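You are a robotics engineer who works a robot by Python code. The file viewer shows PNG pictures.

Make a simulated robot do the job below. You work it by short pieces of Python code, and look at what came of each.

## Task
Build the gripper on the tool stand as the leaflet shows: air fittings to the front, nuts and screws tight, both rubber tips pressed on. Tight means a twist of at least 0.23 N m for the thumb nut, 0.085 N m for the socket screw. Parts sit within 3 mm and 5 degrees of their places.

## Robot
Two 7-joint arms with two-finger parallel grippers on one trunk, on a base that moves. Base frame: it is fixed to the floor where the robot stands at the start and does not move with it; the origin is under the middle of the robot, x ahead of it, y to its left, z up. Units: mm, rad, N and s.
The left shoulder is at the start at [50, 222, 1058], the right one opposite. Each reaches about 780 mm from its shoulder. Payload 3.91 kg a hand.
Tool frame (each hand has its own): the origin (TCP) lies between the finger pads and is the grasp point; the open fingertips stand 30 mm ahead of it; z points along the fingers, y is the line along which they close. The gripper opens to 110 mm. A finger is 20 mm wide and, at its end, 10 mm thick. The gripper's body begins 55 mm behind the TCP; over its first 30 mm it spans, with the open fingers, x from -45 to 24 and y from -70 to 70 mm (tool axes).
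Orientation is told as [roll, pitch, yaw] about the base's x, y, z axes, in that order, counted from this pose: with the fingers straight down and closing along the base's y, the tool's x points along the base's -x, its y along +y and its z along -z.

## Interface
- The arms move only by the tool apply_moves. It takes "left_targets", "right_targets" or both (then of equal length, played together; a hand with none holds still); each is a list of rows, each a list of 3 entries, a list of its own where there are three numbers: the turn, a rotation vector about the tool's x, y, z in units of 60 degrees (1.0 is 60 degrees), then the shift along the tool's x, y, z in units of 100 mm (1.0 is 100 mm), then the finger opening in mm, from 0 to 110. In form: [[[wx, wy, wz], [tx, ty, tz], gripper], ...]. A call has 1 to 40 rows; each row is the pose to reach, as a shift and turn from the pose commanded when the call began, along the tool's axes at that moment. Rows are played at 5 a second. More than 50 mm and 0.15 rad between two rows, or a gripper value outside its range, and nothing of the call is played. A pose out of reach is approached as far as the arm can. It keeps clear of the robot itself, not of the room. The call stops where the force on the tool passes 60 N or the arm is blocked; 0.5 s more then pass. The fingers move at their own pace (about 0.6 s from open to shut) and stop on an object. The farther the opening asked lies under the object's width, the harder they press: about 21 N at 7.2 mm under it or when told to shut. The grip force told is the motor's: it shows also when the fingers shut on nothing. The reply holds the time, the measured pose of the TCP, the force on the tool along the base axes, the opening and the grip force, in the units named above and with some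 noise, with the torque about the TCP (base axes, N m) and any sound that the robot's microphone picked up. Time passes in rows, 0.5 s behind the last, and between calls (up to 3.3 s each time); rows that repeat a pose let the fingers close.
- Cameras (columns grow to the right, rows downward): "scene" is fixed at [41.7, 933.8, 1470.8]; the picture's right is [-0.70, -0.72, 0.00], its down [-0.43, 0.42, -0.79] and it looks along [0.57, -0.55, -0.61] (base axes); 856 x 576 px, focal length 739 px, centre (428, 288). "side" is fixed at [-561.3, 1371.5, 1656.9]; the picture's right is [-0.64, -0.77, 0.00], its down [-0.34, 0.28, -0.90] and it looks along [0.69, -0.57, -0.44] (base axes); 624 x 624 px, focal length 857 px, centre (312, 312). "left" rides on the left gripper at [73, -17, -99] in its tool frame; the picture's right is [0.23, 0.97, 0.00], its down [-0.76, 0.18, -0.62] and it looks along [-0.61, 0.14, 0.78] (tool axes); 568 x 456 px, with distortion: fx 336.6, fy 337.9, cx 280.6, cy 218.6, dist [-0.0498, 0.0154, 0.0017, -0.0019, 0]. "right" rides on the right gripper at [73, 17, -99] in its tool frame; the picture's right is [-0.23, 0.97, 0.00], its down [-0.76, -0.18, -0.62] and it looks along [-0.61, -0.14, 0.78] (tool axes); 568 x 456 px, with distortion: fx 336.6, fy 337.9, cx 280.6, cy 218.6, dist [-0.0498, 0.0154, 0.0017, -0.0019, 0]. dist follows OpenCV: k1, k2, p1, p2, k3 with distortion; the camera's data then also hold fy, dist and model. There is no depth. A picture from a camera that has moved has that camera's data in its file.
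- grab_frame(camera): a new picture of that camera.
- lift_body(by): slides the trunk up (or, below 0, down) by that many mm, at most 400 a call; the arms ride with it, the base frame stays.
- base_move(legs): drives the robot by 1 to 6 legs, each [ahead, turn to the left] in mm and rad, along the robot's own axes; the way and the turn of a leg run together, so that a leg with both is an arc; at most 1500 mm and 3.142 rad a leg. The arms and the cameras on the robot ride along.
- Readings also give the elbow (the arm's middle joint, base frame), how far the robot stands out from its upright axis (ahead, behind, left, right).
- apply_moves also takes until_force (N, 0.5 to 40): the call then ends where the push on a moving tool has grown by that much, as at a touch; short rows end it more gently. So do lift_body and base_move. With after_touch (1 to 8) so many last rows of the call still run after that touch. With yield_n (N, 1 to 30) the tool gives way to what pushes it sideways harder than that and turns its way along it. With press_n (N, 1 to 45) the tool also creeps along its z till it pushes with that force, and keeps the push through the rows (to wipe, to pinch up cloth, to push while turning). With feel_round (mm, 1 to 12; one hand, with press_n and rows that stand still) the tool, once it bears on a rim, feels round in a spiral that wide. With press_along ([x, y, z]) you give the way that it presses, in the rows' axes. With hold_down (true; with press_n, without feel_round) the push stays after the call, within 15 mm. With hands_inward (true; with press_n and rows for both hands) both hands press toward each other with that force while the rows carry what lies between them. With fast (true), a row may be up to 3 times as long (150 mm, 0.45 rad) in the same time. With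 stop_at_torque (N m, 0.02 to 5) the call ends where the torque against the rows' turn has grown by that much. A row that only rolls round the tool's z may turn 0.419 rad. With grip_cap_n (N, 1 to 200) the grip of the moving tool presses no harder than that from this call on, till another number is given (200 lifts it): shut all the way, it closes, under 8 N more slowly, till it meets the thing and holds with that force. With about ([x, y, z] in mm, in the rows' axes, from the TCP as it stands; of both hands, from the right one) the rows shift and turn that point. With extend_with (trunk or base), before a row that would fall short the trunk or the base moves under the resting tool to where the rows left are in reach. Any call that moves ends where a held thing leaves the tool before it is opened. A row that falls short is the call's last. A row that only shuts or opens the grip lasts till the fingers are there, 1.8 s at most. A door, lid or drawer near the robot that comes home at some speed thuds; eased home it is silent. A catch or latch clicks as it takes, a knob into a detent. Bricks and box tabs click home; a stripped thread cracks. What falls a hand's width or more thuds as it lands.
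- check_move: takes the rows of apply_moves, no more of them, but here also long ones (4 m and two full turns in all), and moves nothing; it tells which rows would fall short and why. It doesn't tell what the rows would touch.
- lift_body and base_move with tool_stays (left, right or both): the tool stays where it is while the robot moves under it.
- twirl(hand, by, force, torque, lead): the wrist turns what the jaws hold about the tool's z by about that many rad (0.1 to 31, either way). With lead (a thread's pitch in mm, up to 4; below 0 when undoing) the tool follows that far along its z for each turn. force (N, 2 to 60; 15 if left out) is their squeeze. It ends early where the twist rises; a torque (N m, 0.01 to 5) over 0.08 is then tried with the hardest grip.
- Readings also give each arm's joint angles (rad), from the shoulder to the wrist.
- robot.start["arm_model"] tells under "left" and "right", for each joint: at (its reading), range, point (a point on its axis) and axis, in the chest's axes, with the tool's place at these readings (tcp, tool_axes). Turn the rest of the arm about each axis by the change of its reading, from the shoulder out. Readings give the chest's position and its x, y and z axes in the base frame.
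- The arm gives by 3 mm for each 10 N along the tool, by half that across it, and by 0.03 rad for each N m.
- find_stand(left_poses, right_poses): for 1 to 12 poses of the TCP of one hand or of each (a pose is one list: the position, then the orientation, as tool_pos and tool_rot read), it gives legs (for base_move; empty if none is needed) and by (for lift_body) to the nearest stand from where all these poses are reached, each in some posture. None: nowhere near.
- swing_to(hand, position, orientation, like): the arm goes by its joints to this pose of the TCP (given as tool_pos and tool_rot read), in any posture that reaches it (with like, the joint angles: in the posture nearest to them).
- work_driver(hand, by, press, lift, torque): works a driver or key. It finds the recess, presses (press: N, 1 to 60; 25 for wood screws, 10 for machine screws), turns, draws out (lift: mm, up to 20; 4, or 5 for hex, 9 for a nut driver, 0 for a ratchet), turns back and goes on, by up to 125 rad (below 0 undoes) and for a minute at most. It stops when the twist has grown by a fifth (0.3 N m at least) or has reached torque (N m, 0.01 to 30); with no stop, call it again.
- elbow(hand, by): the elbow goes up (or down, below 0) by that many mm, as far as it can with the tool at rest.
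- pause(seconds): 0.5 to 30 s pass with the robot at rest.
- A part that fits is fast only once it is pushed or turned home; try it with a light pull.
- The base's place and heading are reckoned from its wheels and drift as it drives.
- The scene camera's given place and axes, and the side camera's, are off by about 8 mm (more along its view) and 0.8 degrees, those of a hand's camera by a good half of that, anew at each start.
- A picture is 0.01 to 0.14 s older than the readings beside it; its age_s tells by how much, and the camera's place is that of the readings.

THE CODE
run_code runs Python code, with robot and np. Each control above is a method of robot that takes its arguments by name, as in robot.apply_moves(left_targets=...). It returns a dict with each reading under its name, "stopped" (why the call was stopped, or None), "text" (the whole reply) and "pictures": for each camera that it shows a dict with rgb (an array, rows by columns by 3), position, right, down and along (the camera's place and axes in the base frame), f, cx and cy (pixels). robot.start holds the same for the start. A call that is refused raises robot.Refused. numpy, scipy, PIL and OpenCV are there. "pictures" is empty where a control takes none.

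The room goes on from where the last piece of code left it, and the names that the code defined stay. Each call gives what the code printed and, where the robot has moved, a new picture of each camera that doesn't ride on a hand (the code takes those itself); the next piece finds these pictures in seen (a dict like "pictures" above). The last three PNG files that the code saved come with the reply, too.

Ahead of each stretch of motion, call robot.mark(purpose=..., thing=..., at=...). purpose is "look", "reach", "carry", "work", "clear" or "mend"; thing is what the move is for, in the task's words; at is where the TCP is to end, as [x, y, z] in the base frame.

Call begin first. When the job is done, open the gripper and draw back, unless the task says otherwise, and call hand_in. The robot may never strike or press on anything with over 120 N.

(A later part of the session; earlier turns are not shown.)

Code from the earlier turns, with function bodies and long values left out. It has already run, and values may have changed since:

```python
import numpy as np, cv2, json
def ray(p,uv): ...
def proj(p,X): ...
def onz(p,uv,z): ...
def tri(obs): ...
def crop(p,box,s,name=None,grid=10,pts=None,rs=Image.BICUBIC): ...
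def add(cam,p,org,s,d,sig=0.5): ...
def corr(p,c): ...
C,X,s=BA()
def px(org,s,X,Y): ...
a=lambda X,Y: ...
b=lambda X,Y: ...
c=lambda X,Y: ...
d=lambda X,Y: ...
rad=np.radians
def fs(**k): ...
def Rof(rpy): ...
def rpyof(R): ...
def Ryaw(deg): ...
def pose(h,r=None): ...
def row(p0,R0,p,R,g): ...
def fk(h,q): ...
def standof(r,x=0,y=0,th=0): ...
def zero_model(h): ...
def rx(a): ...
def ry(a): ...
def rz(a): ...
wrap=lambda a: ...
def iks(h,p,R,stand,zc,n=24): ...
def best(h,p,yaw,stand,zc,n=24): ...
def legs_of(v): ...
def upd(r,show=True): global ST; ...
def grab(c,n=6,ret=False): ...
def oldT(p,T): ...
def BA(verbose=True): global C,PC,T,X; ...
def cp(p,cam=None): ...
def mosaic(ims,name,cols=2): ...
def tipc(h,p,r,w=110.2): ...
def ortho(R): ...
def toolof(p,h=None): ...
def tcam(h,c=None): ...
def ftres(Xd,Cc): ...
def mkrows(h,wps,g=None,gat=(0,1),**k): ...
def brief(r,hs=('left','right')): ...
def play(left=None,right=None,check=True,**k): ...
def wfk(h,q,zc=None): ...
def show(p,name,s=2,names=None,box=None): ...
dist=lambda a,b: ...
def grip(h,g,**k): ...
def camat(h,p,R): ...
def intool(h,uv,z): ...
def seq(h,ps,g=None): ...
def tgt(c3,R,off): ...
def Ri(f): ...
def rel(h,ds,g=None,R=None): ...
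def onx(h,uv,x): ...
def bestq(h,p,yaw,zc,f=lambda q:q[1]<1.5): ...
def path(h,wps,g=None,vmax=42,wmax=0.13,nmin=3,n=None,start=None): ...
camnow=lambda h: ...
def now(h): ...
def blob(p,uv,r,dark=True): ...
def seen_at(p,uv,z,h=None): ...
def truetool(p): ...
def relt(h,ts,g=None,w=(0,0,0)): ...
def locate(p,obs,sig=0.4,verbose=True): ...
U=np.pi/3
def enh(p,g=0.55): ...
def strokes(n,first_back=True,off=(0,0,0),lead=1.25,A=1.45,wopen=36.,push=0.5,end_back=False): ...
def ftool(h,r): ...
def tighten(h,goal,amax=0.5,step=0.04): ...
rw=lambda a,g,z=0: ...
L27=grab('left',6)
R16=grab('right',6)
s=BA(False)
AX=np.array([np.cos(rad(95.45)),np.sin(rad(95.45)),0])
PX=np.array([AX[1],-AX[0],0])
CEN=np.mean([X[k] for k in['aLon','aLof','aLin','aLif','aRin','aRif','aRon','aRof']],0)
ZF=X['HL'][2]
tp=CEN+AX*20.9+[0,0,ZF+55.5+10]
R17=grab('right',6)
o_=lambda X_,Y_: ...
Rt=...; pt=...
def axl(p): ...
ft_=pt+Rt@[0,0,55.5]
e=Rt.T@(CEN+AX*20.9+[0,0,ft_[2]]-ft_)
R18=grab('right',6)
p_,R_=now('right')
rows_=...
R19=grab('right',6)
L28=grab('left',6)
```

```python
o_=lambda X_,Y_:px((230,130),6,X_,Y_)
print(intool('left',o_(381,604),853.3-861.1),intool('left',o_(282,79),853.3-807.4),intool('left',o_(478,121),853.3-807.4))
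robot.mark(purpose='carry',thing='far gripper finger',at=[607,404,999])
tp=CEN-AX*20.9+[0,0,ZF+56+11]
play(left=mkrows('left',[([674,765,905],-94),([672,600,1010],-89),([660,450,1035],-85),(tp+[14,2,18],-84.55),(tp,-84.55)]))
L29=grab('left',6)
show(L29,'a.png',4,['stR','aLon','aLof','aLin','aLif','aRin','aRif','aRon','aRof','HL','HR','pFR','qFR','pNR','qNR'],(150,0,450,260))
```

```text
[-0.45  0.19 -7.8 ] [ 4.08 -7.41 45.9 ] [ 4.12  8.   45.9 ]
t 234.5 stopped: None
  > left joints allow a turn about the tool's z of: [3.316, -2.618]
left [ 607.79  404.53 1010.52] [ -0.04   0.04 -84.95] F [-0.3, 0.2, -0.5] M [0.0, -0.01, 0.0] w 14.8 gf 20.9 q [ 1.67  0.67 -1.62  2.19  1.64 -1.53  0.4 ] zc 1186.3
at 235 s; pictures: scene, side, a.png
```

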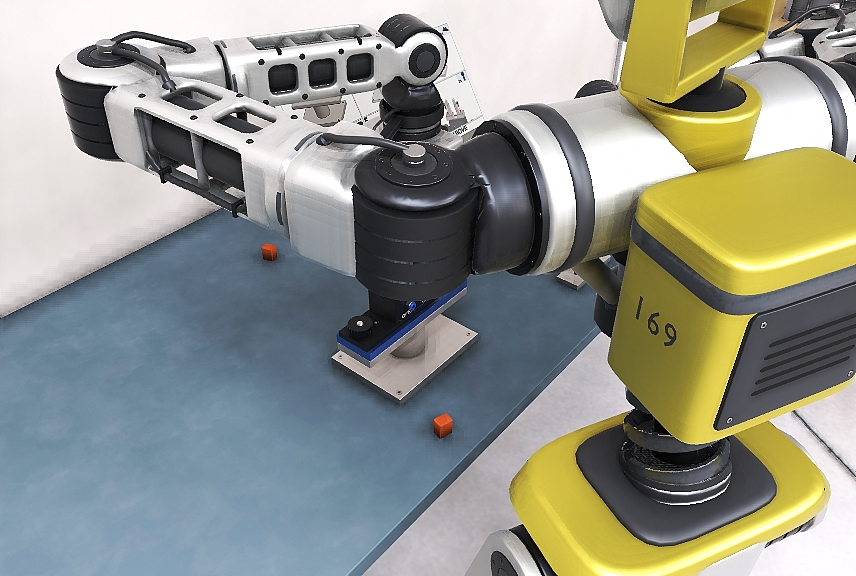

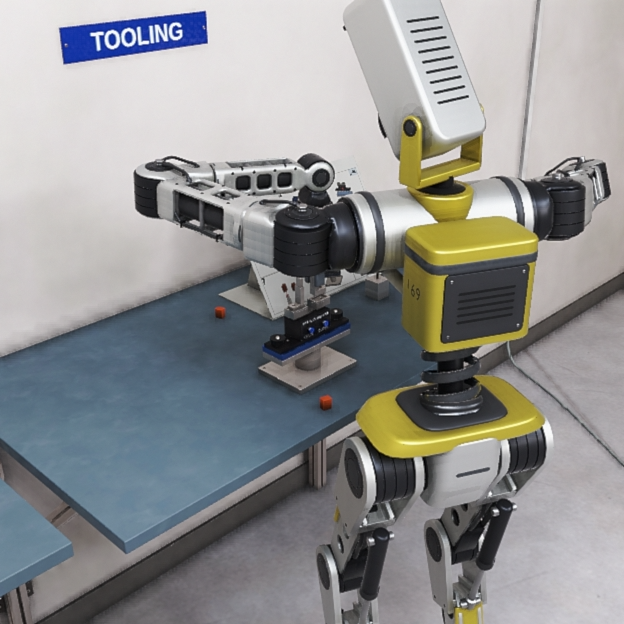

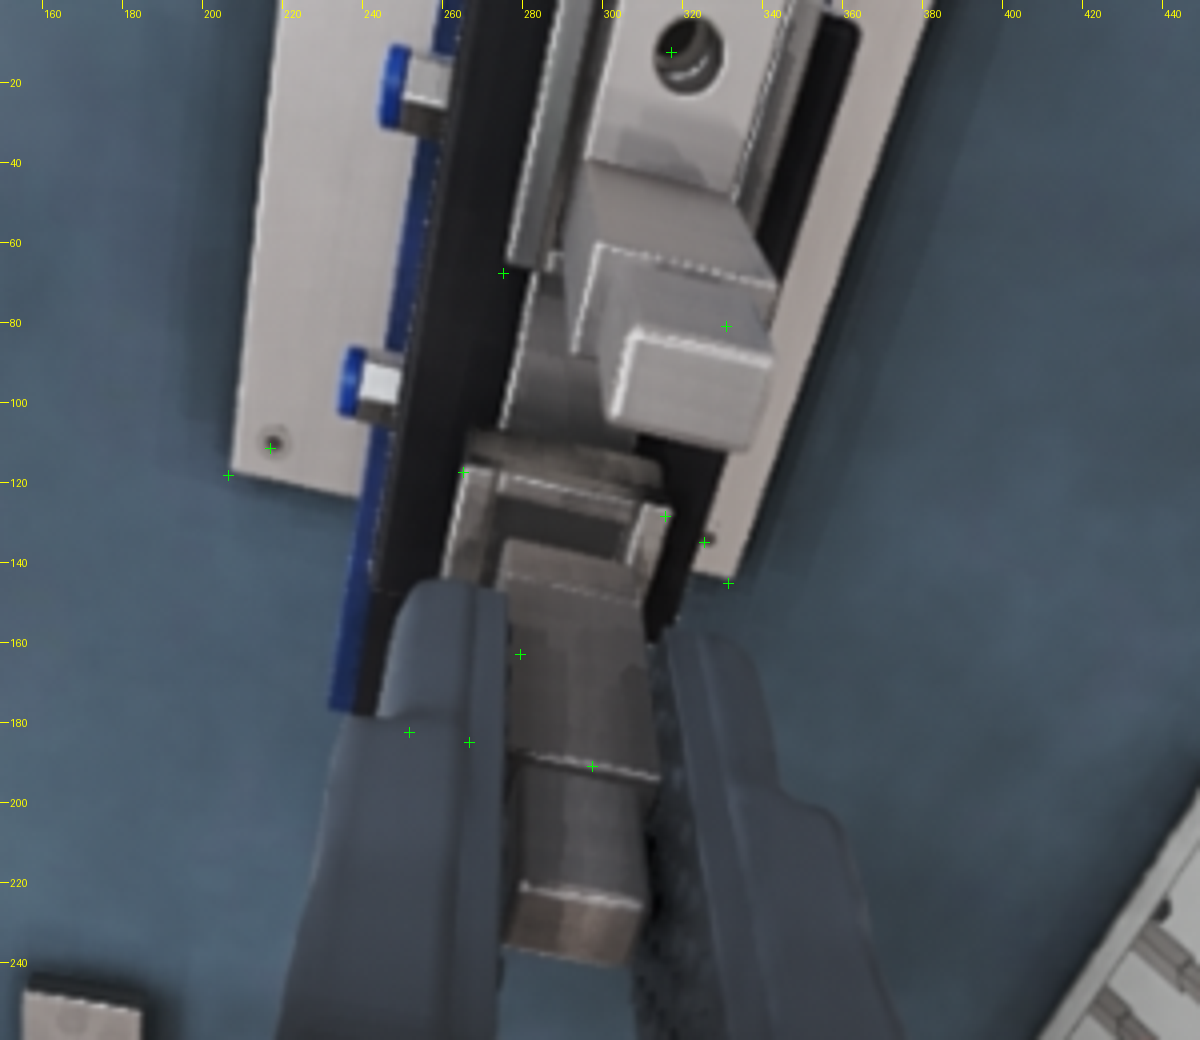

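```python
o_=lambda X_,Y_:px((150,0),4,X_,Y_)
pt,Rt=locate(L29,[('aLin',o_(506,264)),('aRin',o_(463,466)),('aRif',o_(672,509)),('pNR',o_(231,470)),('qNR',o_(273,443)),('pFR',o_(734,579)),('qFR',o_(709,539))])
q=cp(L29); print('first finger hole',axl(onz(q,o_(688,55),ZF+10)),'top',[axl(onz(q,o_(*v),ZF+63.8)) for v in[(632,325),(773,355),(748,452),(608,422)]])
ft_=pt+Rt@[-0.5,0.2,56]; print('foot',axl(ft_),np.degrees(rpyof(Rt)),'heel',[axl(pt+Rt@intool('left',o_(*v),56)) for v in[(506,539),(636,566)]])
e=Rt.T@(CEN-AX*20.9+[0,0,ft_[2]]-ft_); print(e)
dyaw=-(rad(-84.55)-rpyof(Rt)[2])/U
r=play(left=relt('left',[(e[0]*0.7,e[1]*0.7,1),(e[0],e[1],2.2)]+[(e[0],e[1],z) for z in(3.5,5,6.5,8,9.5,11,12.5,14,15)],w=(0,0,dyaw)),until_force=4)
L30=grab('left',6)
show(L30,'a.png',5,['aLin','aRin','aRif','pFR','pNR'],(200,0,380,200))
```

```text
resid [ 0.1 -0.1  0.9 -0.2 -0.5  0.2 -0.1  0.3 -0.1  0.  -0.3  0.2 -0.1 -0.2] corr [0.03 0.11 1.7 ] [-1.45 -2.53 -0.6 ]
first finger hole [ 36.4    0.17 953.27] top [array([  24.51,   -5.51, 1007.07]), array([  24.77,    4.82, 1007.07]), array([  17.58,    5.31, 1007.07]), array([  17.43,   -5.4 , 1007.07])]
foot [-21.27   1.24 953.57] [ -0.09   0.03 -84.98] heel [array([-17.23,  -6.61, 953.58]), array([-17.15,   9.51, 953.56])]
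[ 0.36 -1.24  0.  ]
t 237.4 stopped: stopped in row 11 (left hand): the force on the tool changed by as much as was asked; the commanded pose now lies on the row's line, as far along as the tool got
  > left joints allow a turn about the tool's z of: [3.316, -2.443]
  > stopped in row 11 (left hand): the force on the tool changed by as much as was asked; the commanded pose now lies on the row's line, as far along as the tool got
left [605.51 404.66 997.89] [  0.36  -0.42 -84.22] F [1.7, -1.9, 0.3] M [-0.06, -0.1, 0.02] w 14.8 gf 21.0 q [ 1.64  0.68 -1.65  2.21  1.59 -1.51  0.43] zc 1186.3
at 237 s; pictures: scene, side, a.png
```

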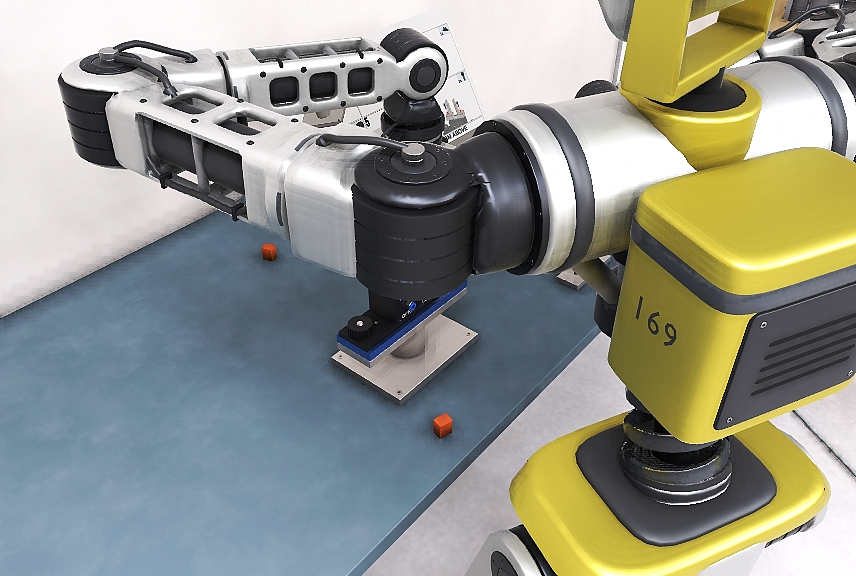

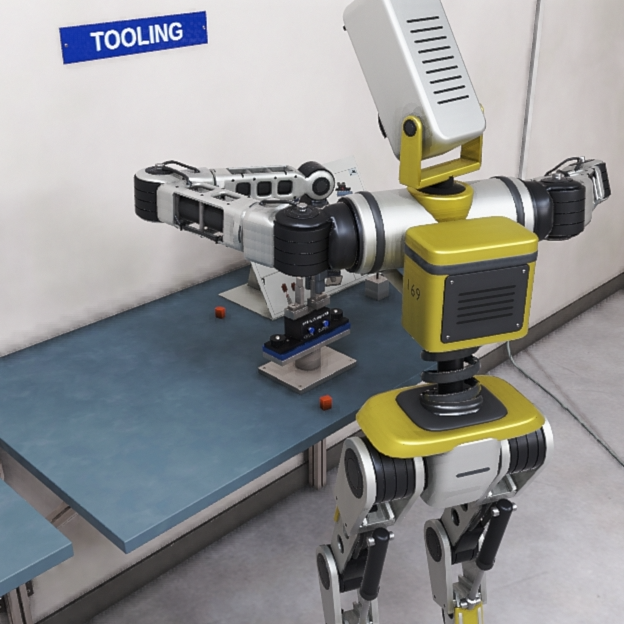

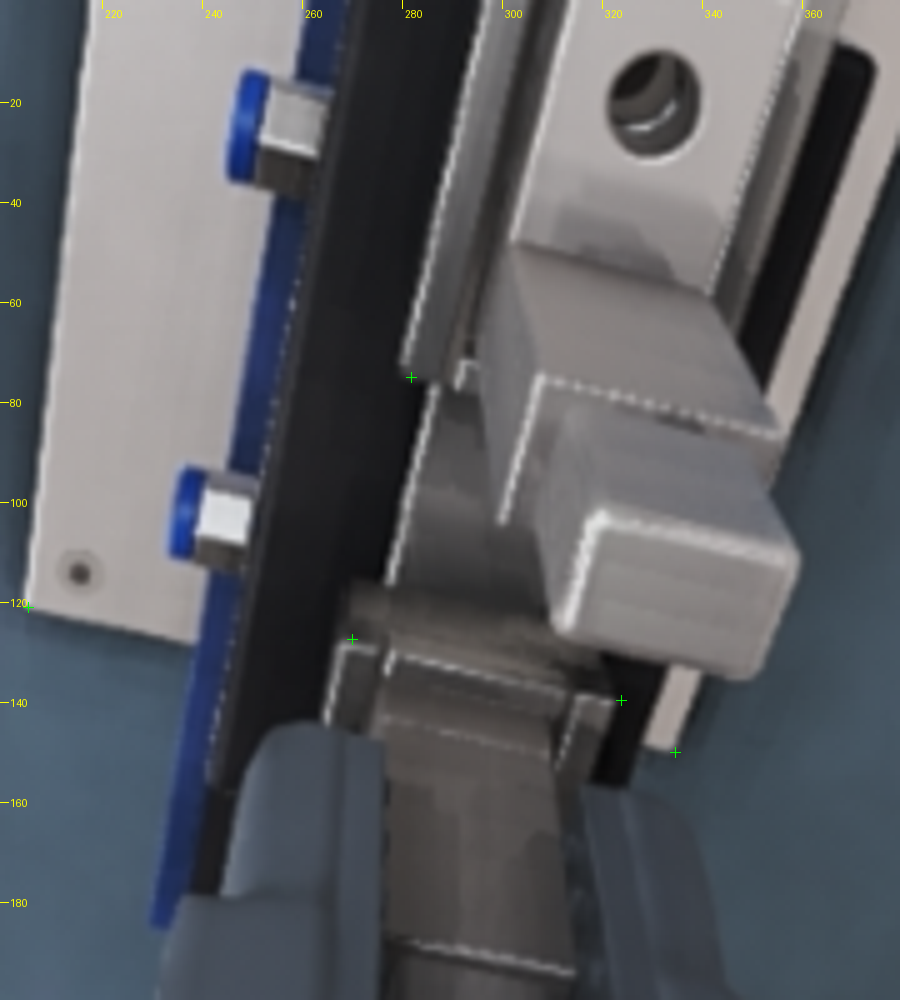

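```python
def Rtilt(yaw,t): return Ryaw(yaw)@ry(rad(-t))
Rt2=Rtilt(-65.7,20); print(Rt2[:,2],Rt2[:,0])
tipc2=np.array([913.0,425.9,810]); hov=tipc2-Rt2[:,2]*(24+65)
robot.mark(purpose='clear',thing='gripper finger in the right jaw',at=[float(v) for v in hov])
p_,R_=now('left')
rows_=mkrows('left',[(p_+[0,0,32],-84.5),(p_+[25,4,52],-83),([780,470,1000],Rtilt(-74,10)),(hov,Rt2)])
play(left=[rw(0,30)]+[[r_[0],r_[1],30. if i<6 else 34.] for i,r_ in enumerate(rows_)])
L31=grab('left',6)
R19=grab('right',6)
mosaic([show(L31,None,2,['t2']),show(R19,None,2,['sc1','sc2','wFL','wNL'])],'fing.png',1)
crop(enh(R19,0.6),(235,30,315,170),8,'a.png',10)
```

```text
[ 0.14 -0.31 -0.94] [-0.39  0.86 -0.34]
t 240.8 stopped: None
  > left joints allow a turn about the tool's z of: [2.618, -3.316]
left [898.49 455.09 891.66] [ -0.22 -19.68 -65.84] F [-0.2, -0.1, -0.1] M [0.0, 0.0, 0.0] w 34.1 gf 0.1 q [ 1.36  0.75 -1.59  1.19  1.62 -1.04 -0.38] zc 1180.6
at 241 s; pictures: scene, side, fing.png, a.png
```

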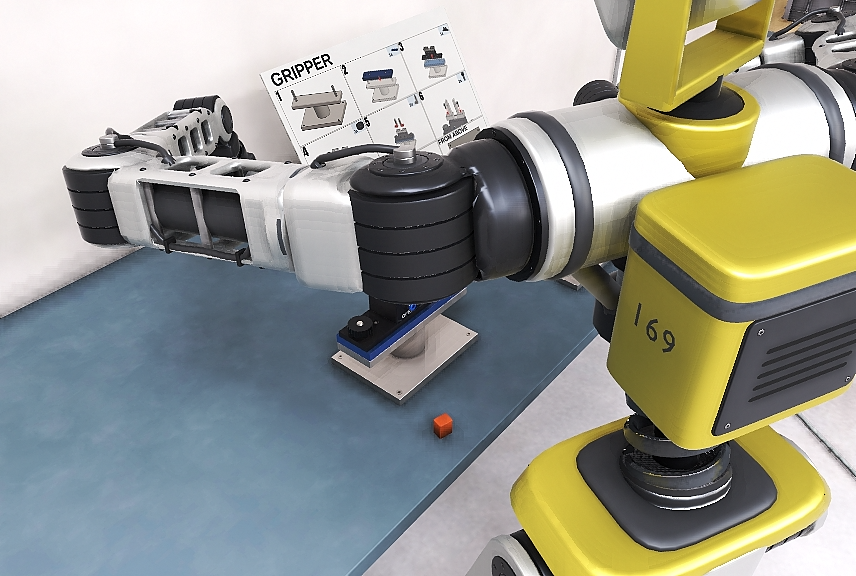

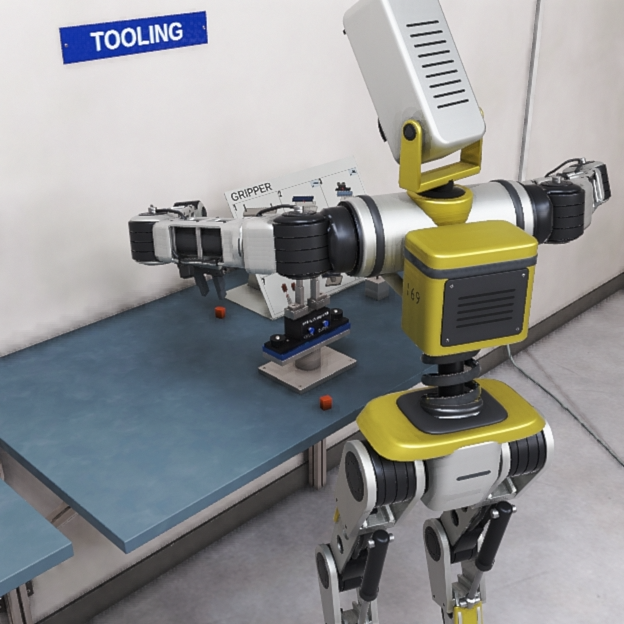

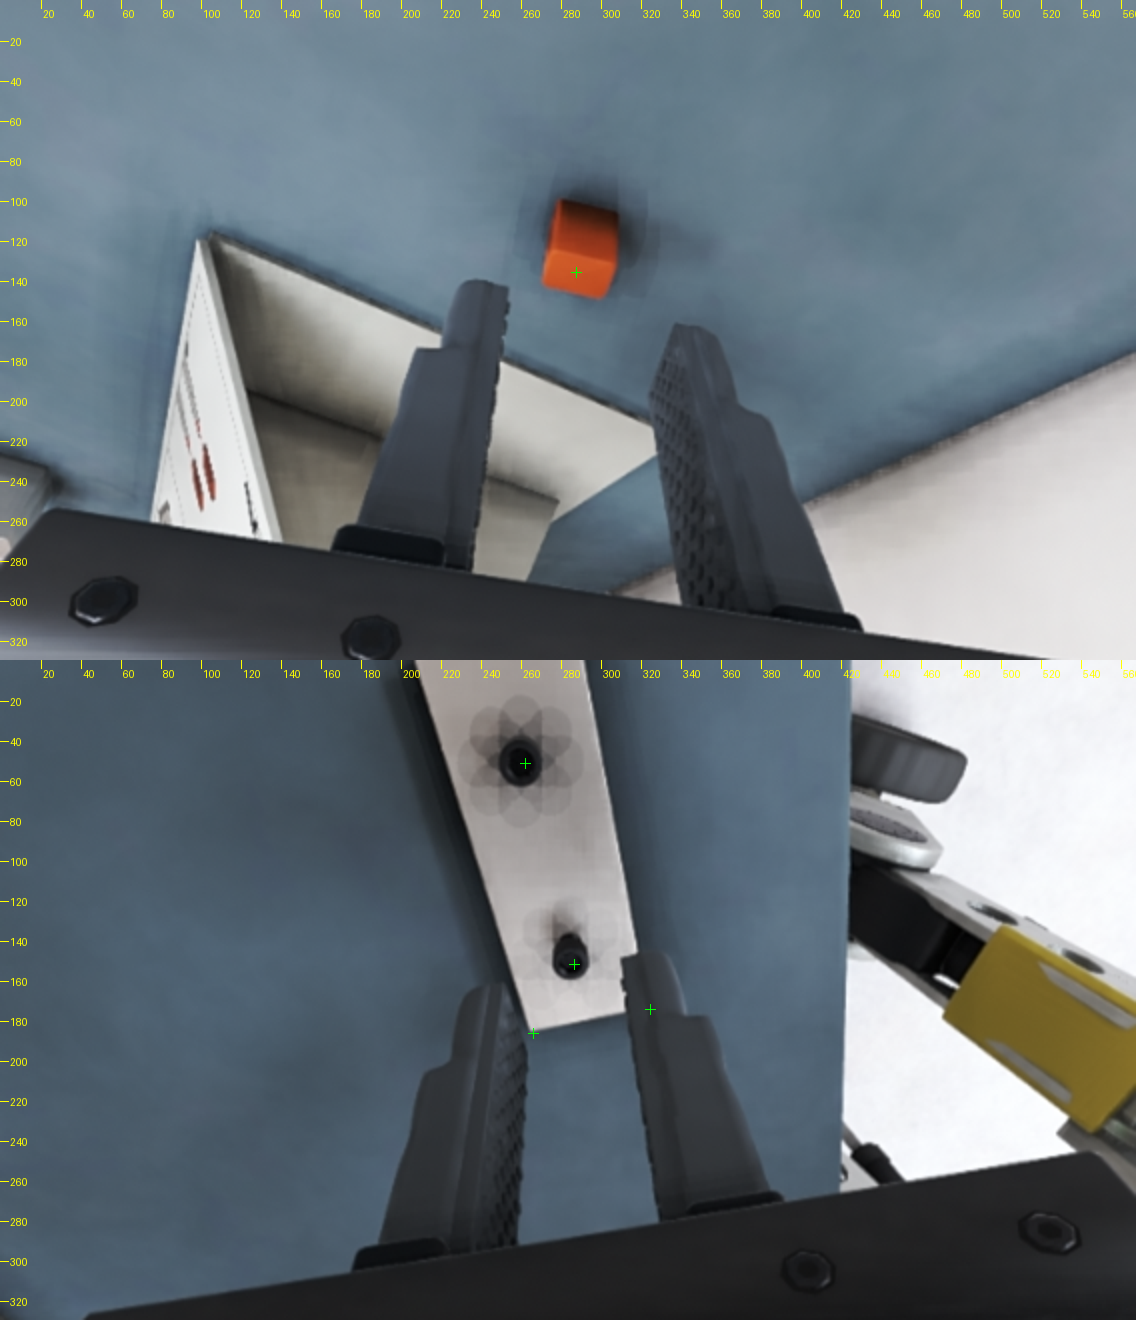

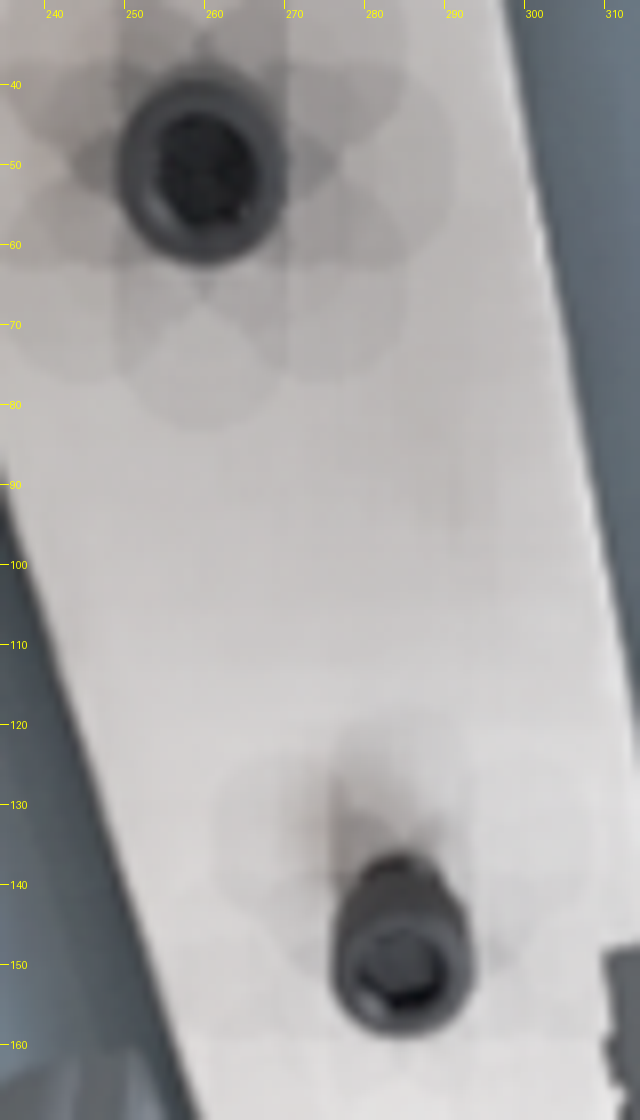

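```python
add('right',R19,(235,30),8,dict(sc1=(403,973),sc2=(205,171)),0.3); add('right',R19,(0,0),2,dict(wFL=(528,371)),0.5)
add('left',L31,(0,0),2,dict(t2=(579,274)),0.5)
s=BA(False); print(s.cost,'; '.join(f'{k} {X[k]}' for k in['sc1','sc2','wFL','t2','t1','kc']))
pt,Rt=truetool(R19); print(pt,np.degrees(rpyof(Rt)))
Rs=Ryaw(95.45); tp=X['sc1']-Rs@[-3.5,0,0]; tp[2]=X['sc1'][2]+23
robot.mark(purpose='reach',thing='first socket screw',at=[float(v) for v in tp])
play(right=mkrows('right',[(tp+[0,0,15],Rs),(tp,Rs)],g=20,vmax=20,start=(pt,Rt)))
R20=grab('right',4)
grip('right',0)
R21=grab('right',6)
mosaic([show(enh(R20,0.6),None,8,None,(245,140,335,230)),show(enh(R21,0.6),None,8,None,(245,140,335,230))],'fing.png',2)
print(proj(tcam('right'),[-3.5,0,23]))
```

```text
74.0078000556727 sc1 [541.23 133.12 819.24]; sc2 [545.73  83.46 819.23]; wFL [557.08 159.5  807.52]; t2 [913.08 425.94 819.37]; t1 [471.68 491.4  819.36]; kc [767.56  78.19 842.26]
[541.14 128.78 879.49] [ 0.16  0.03 95.58]
t 242.5 stopped: None
  > right joints allow a turn about the tool's z of: [3.84, -2.269]
right [542.14 130.8  842.83] [ 0.27  0.03 95.5 ] F [-0.8, -0.4, -0.4] M [-0.03, 0.0, 0.02] w 19.8 gf 0.0 q [ 1.33  0.81 -1.81  1.99  1.25 -1.27 -0.79] zc 1180.6
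t 243.1 stopped: None
  > left_mean force: [0.08, 0.02, -0.29]
  > right_mean force: [-0.27, -0.42, -0.32]
  > right joints allow a turn about the tool's z of: [3.84, -2.269]
right [542.14 130.84 842.93] [ 0.27  0.03 95.5 ] F [0.8, 1.1, -0.6] M [-0.01, 0.0, 0.01] w 9.1 gf 21.0 q [ 1.33  0.81 -1.81  1.99  1.25 -1.27 -0.79] zc 1180.6
[287.36 188.49]
at 243 s; pictures: scene, side, fing.png
```

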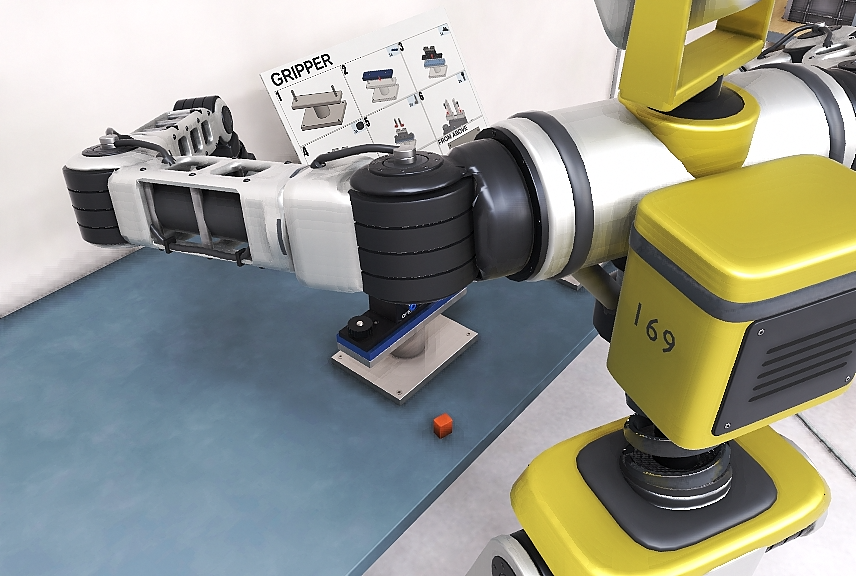

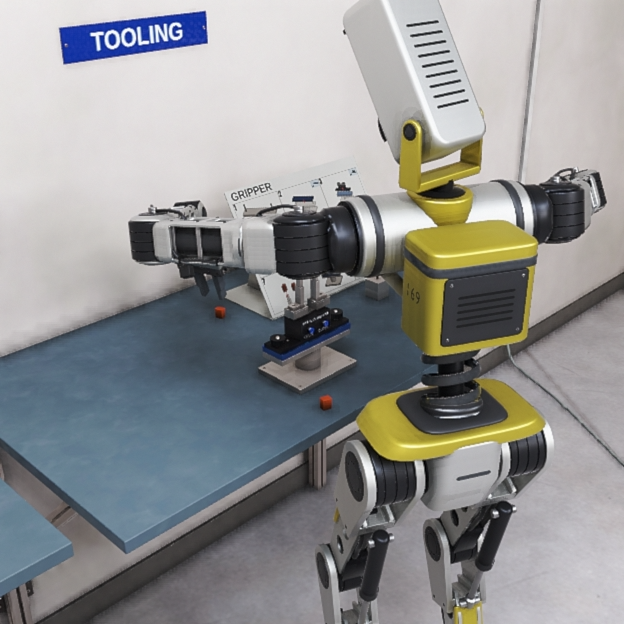

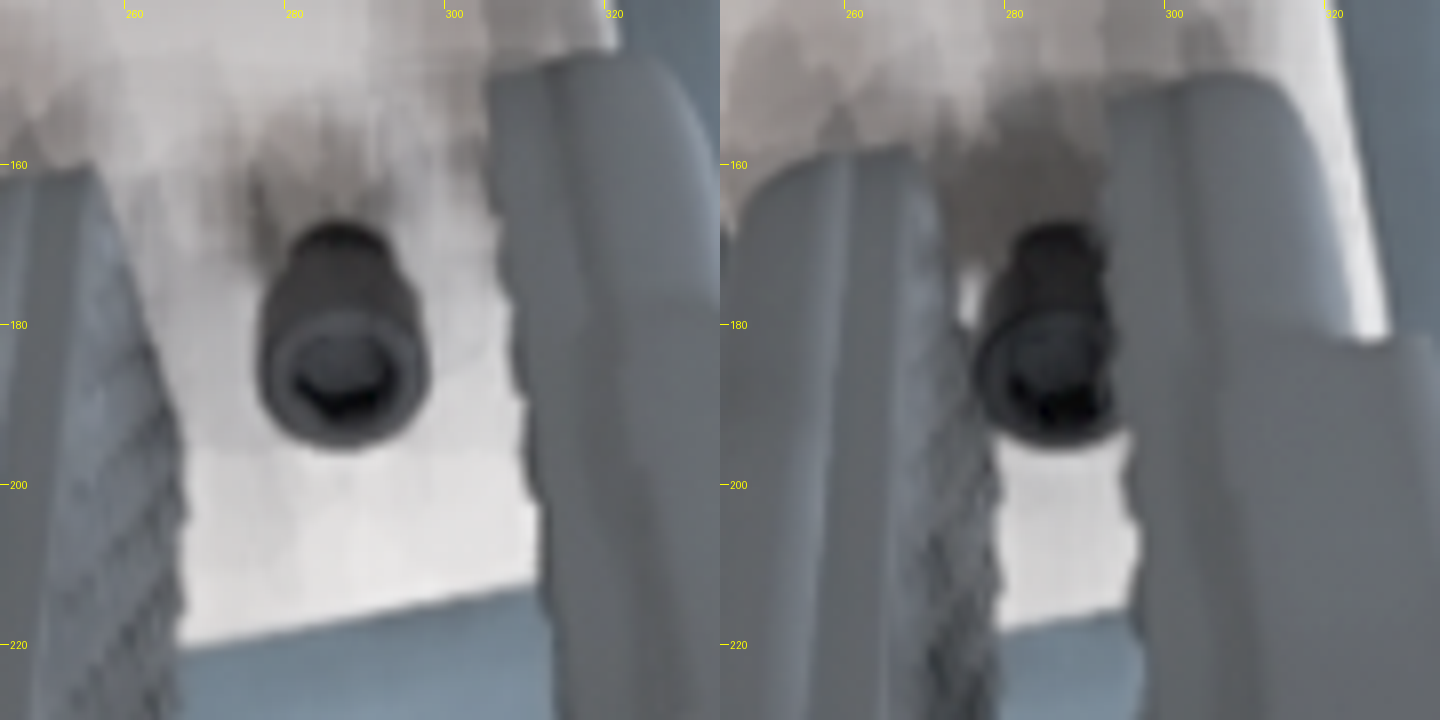

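```python
print(intool('right',(287.4,187.1),23.4))
robot.mark(purpose='carry',thing='first socket screw',at=[608.8,385,988])
p_,R_=now('right'); tp=CEN-AX*45+[0,0,1022]
play(right=mkrows('right',[(p_+[0,0,14],Rs),(p_+[1,3,40],Rs),([585,290,1005],Rs),(tp+[0,-12,2],Rs),(tp,Rs)],vmax=38))
R22=grab('right',6)
show(R22,'a.png',5,['stR','aLin','aRin','aRif','aRon','aRof','HR','pFL','qFL','pNL','qNL','pFR','qFR','qNR'],(170,0,410,240))
```

```text
[-3.06  0.12 23.4 ]
t 246.0 stopped: None
  > right joints allow a turn about the tool's z of: [3.316, -2.618]
right [ 609.93  378.42 1021.43] [-0.57  0.14 95.44] F [-0.1, -0.5, 0.0] M [-0.04, 0.0, -0.02] w 9.1 gf 20.9 q [ 1.64  0.01 -1.54  1.68  1.64 -1.59 -0.36] zc 1180.2
at 246 s; pictures: scene, side, a.png
```

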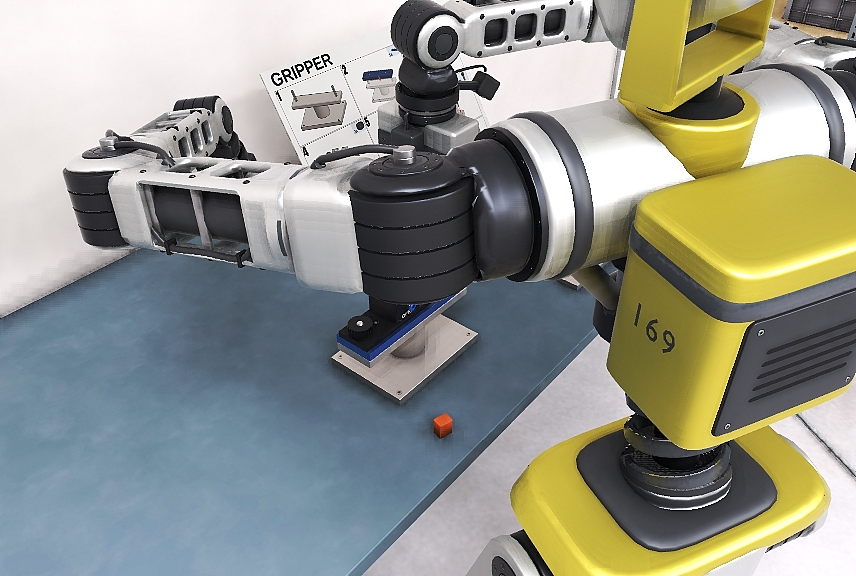

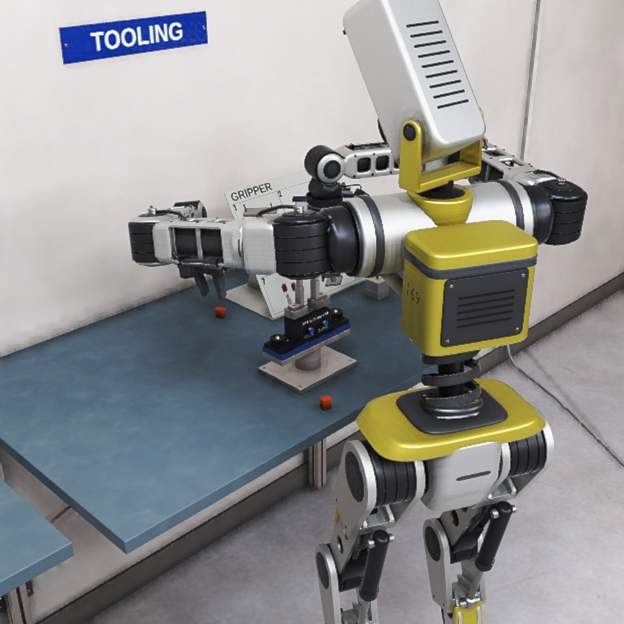

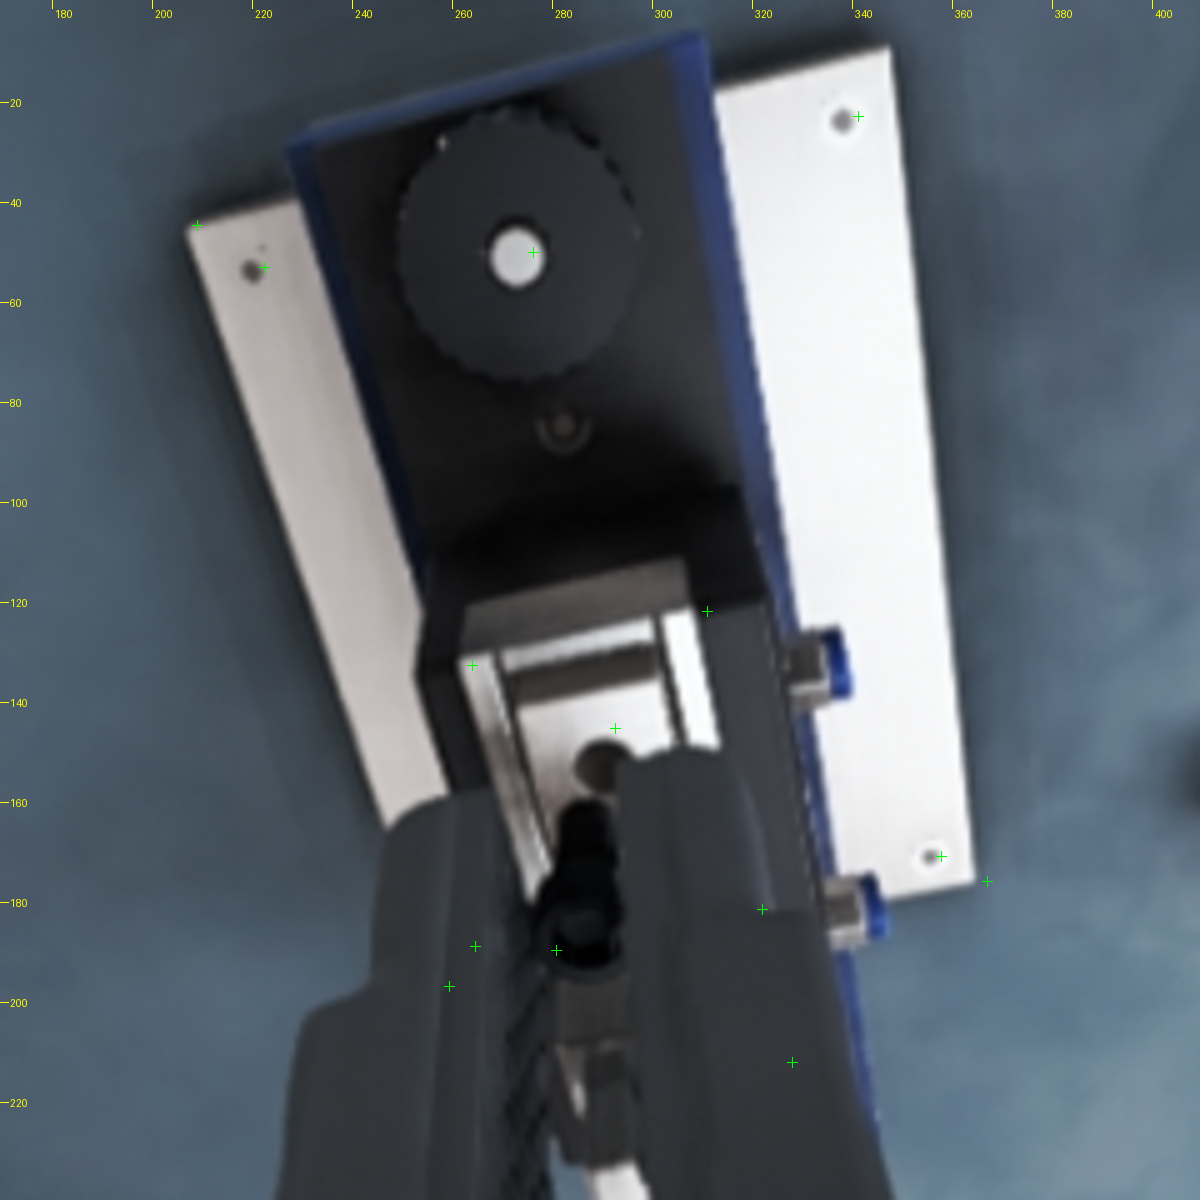

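```python
o_=lambda X_,Y_:px((170,0),5,X_,Y_)
pt,Rt=locate(R22,[('stR',o_(518,256)),('pFR',o_(186,230)),('qFR',o_(253,271)),('pNR',o_(891,47)),('qNR',o_(843,121)),('pNL',o_(976,880)),('qNL',o_(931,857)),('aRof',o_(459,659)),('aRon',o_(692,607))])
q=cp(R22); FHR=onz(q,o_(605,767),ZF+10); print('hole',axl(FHR),'foot end',[axl(onz(q,o_(*v),ZF+10)) for v in[(516,709),(660,678)]],axl(pt),np.degrees(rpyof(Rt)))
tq=tcam('right'); ang=np.linspace(0,2*np.pi,60)
for L_ in(43,45,47): uvs=proj(tq,np.c_[-3.06+2.7*np.cos(ang),0.1+2.7*np.sin(ang),np.full(60,L_)]); print(L_,uvs[:,1].min().round(1),uvs[:,0].mean().round(1),o_(586,798))
tipT=np.array([-3.06,0.1,45.4])
tp=FHR+[0,0,4]-Rs@tipT
play(right=mkrows('right',[(tp+[0,-1,8],Rs),(tp,Rs)],vmax=12,start=(pt,Rt)))
R23=grab('right',6)
show(R23,'a.png',5,['stR','aRon','aRof','pNL','qNL','pFR','qFR','qNR','pNR'],(170,0,410,240))
```

```text
resid [ 0.2 -0.4  0.3 -0.2  0.2 -0.2 -0.3  0.1  0.1 -0.3  0.1  0.2 -0.1 -0.2
 -0.2  0.6 -0.1  0.3] corr [ 1.19  1.34 -1.25] [3.23 1.92 1.91]
hole [-36.72  -0.28 953.27] foot end [array([-45.69,   7.62, 953.27]), array([-45.65,  -8.27, 953.27])] [ -46.73    0.45 1022.03] [-0.49  0.26 95.47]
43 159.9 286.4 (286.7, 159.1)
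45 157.9 286.3 (286.7, 159.1)
47 155.9 286.2 (286.7, 159.1)
t 247.3 stopped: None
  > right joints allow a turn about the tool's z of: [3.316, -2.618]
right [ 607.16  386.4  1003.2 ] [-0.1  -0.27 95.58] F [-0.1, -0.1, -0.9] M [0.02, -0.02, -0.04] w 9.1 gf 20.3 q [ 1.62 -0.01 -1.58  1.67  1.62 -1.55 -0.35] zc 1182.4
at 247 s; pictures: scene, side, a.png
```

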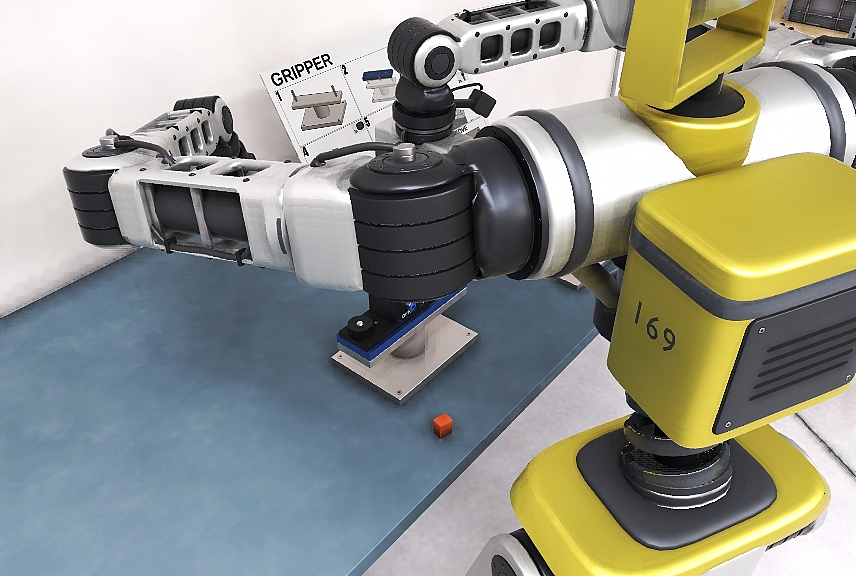

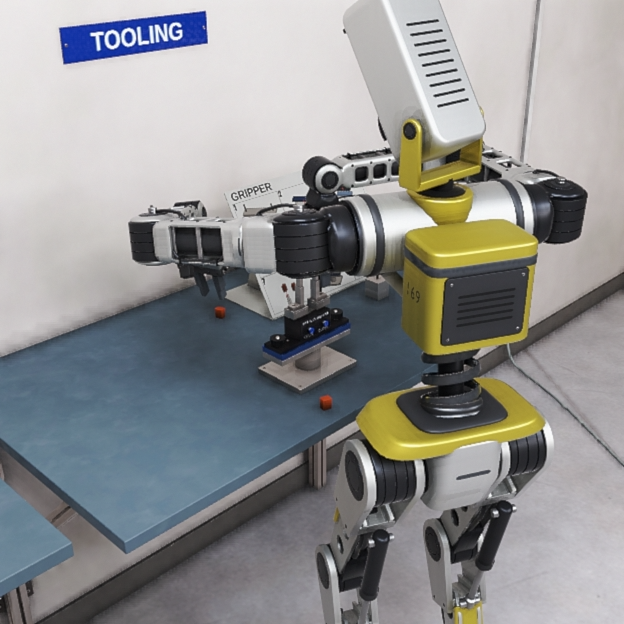

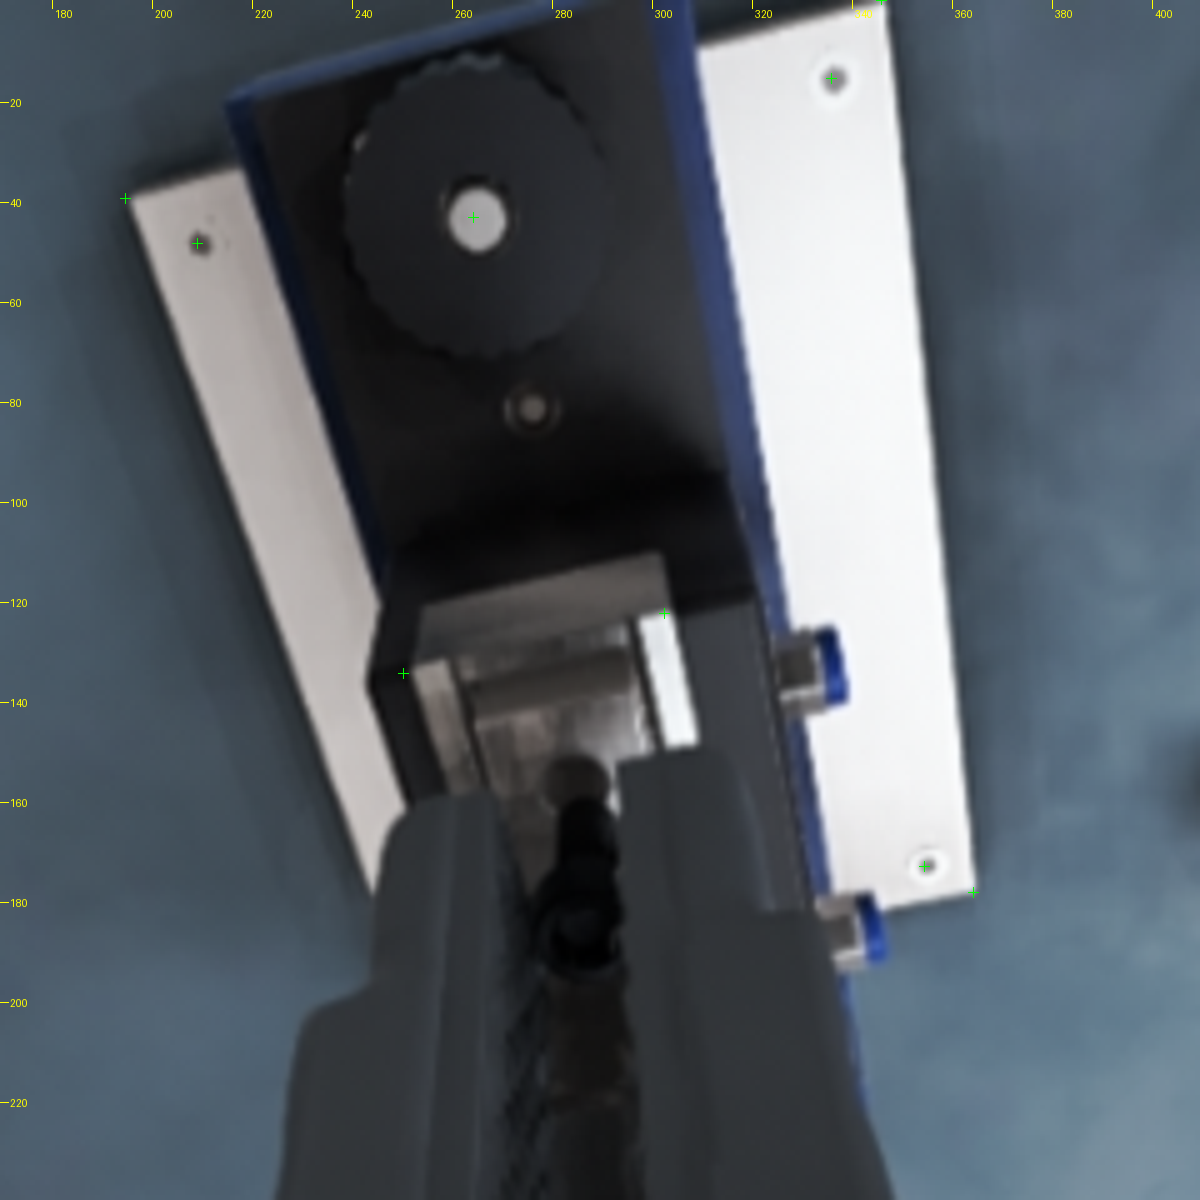

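```python
pt,Rt=locate(R23,[('stR',o_(477.5,219)),('pFR',o_(129,199)),('qFR',o_(200.5,243.5)),('qNR',o_(834.5,79)),('pNL',o_(976,891)),('qNL',o_(927,865)),('aRof',o_(412,665)),('aRon',o_(668,612))])
q=cp(R23); h2=onz(q,o_(578,783),ZF+10); print('hole',axl(h2),axl(pt),np.degrees(rpyof(Rt)))
tipT=np.array([-2.9,0.1,44.5]); hT=Rt.T@((h2+FHR)/2-pt); e=hT-tipT; print(hT,e)
r=play(right=relt('right',[(e[0]*0.7,e[1]*0.7,0.8),(e[0],e[1],1.8)]+[(e[0],e[1],z) for z in(3,4,5,6,7.5,9,10.5,12,13.5,15,16.5,18,19)]),until_force=2.5)
R24=grab('right',6)
show(enh(R24,0.7),'a.png',5,None,(170,0,410,240))
```

```text
resid [ 0.1 -0.3  0.1 -0.   0.3 -0.  -0.1  0.  -0.1 -0.1 -0.1 -0.1 -0.5  1.2
  0.2 -0.3] corr [-0.57  0.64 -0.72] [0.84 0.03 0.55]
hole [-37.08  -0.79 953.27] [ -39.34   -1.08 1003.6 ] [-0.11 -0.16 95.51]
[-2.29 -0.46 50.34] [ 0.61 -0.56  5.84]
t 250.6 stopped: stopped in row 14 (right hand): the force on the tool changed by as much as was asked; the commanded pose now lies on the row's line, as far along as the tool got
  > right joints allow a turn about the tool's z of: [3.316, -2.618]
  > stopped in row 14 (right hand): the force on the tool changed by as much as was asked; the commanded pose now lies on the row's line, as far along as the tool got
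right [607.4  385.42 988.62] [-0.12 -0.28 95.57] F [0.1, -0.6, 0.5] M [0.04, 0.02, -0.01] w 9.1 gf 21.3 q [ 1.59 -0.01 -1.6   1.68  1.59 -1.53 -0.35] zc 1182.3
at 251 s; pictures: scene, side, a.png
```

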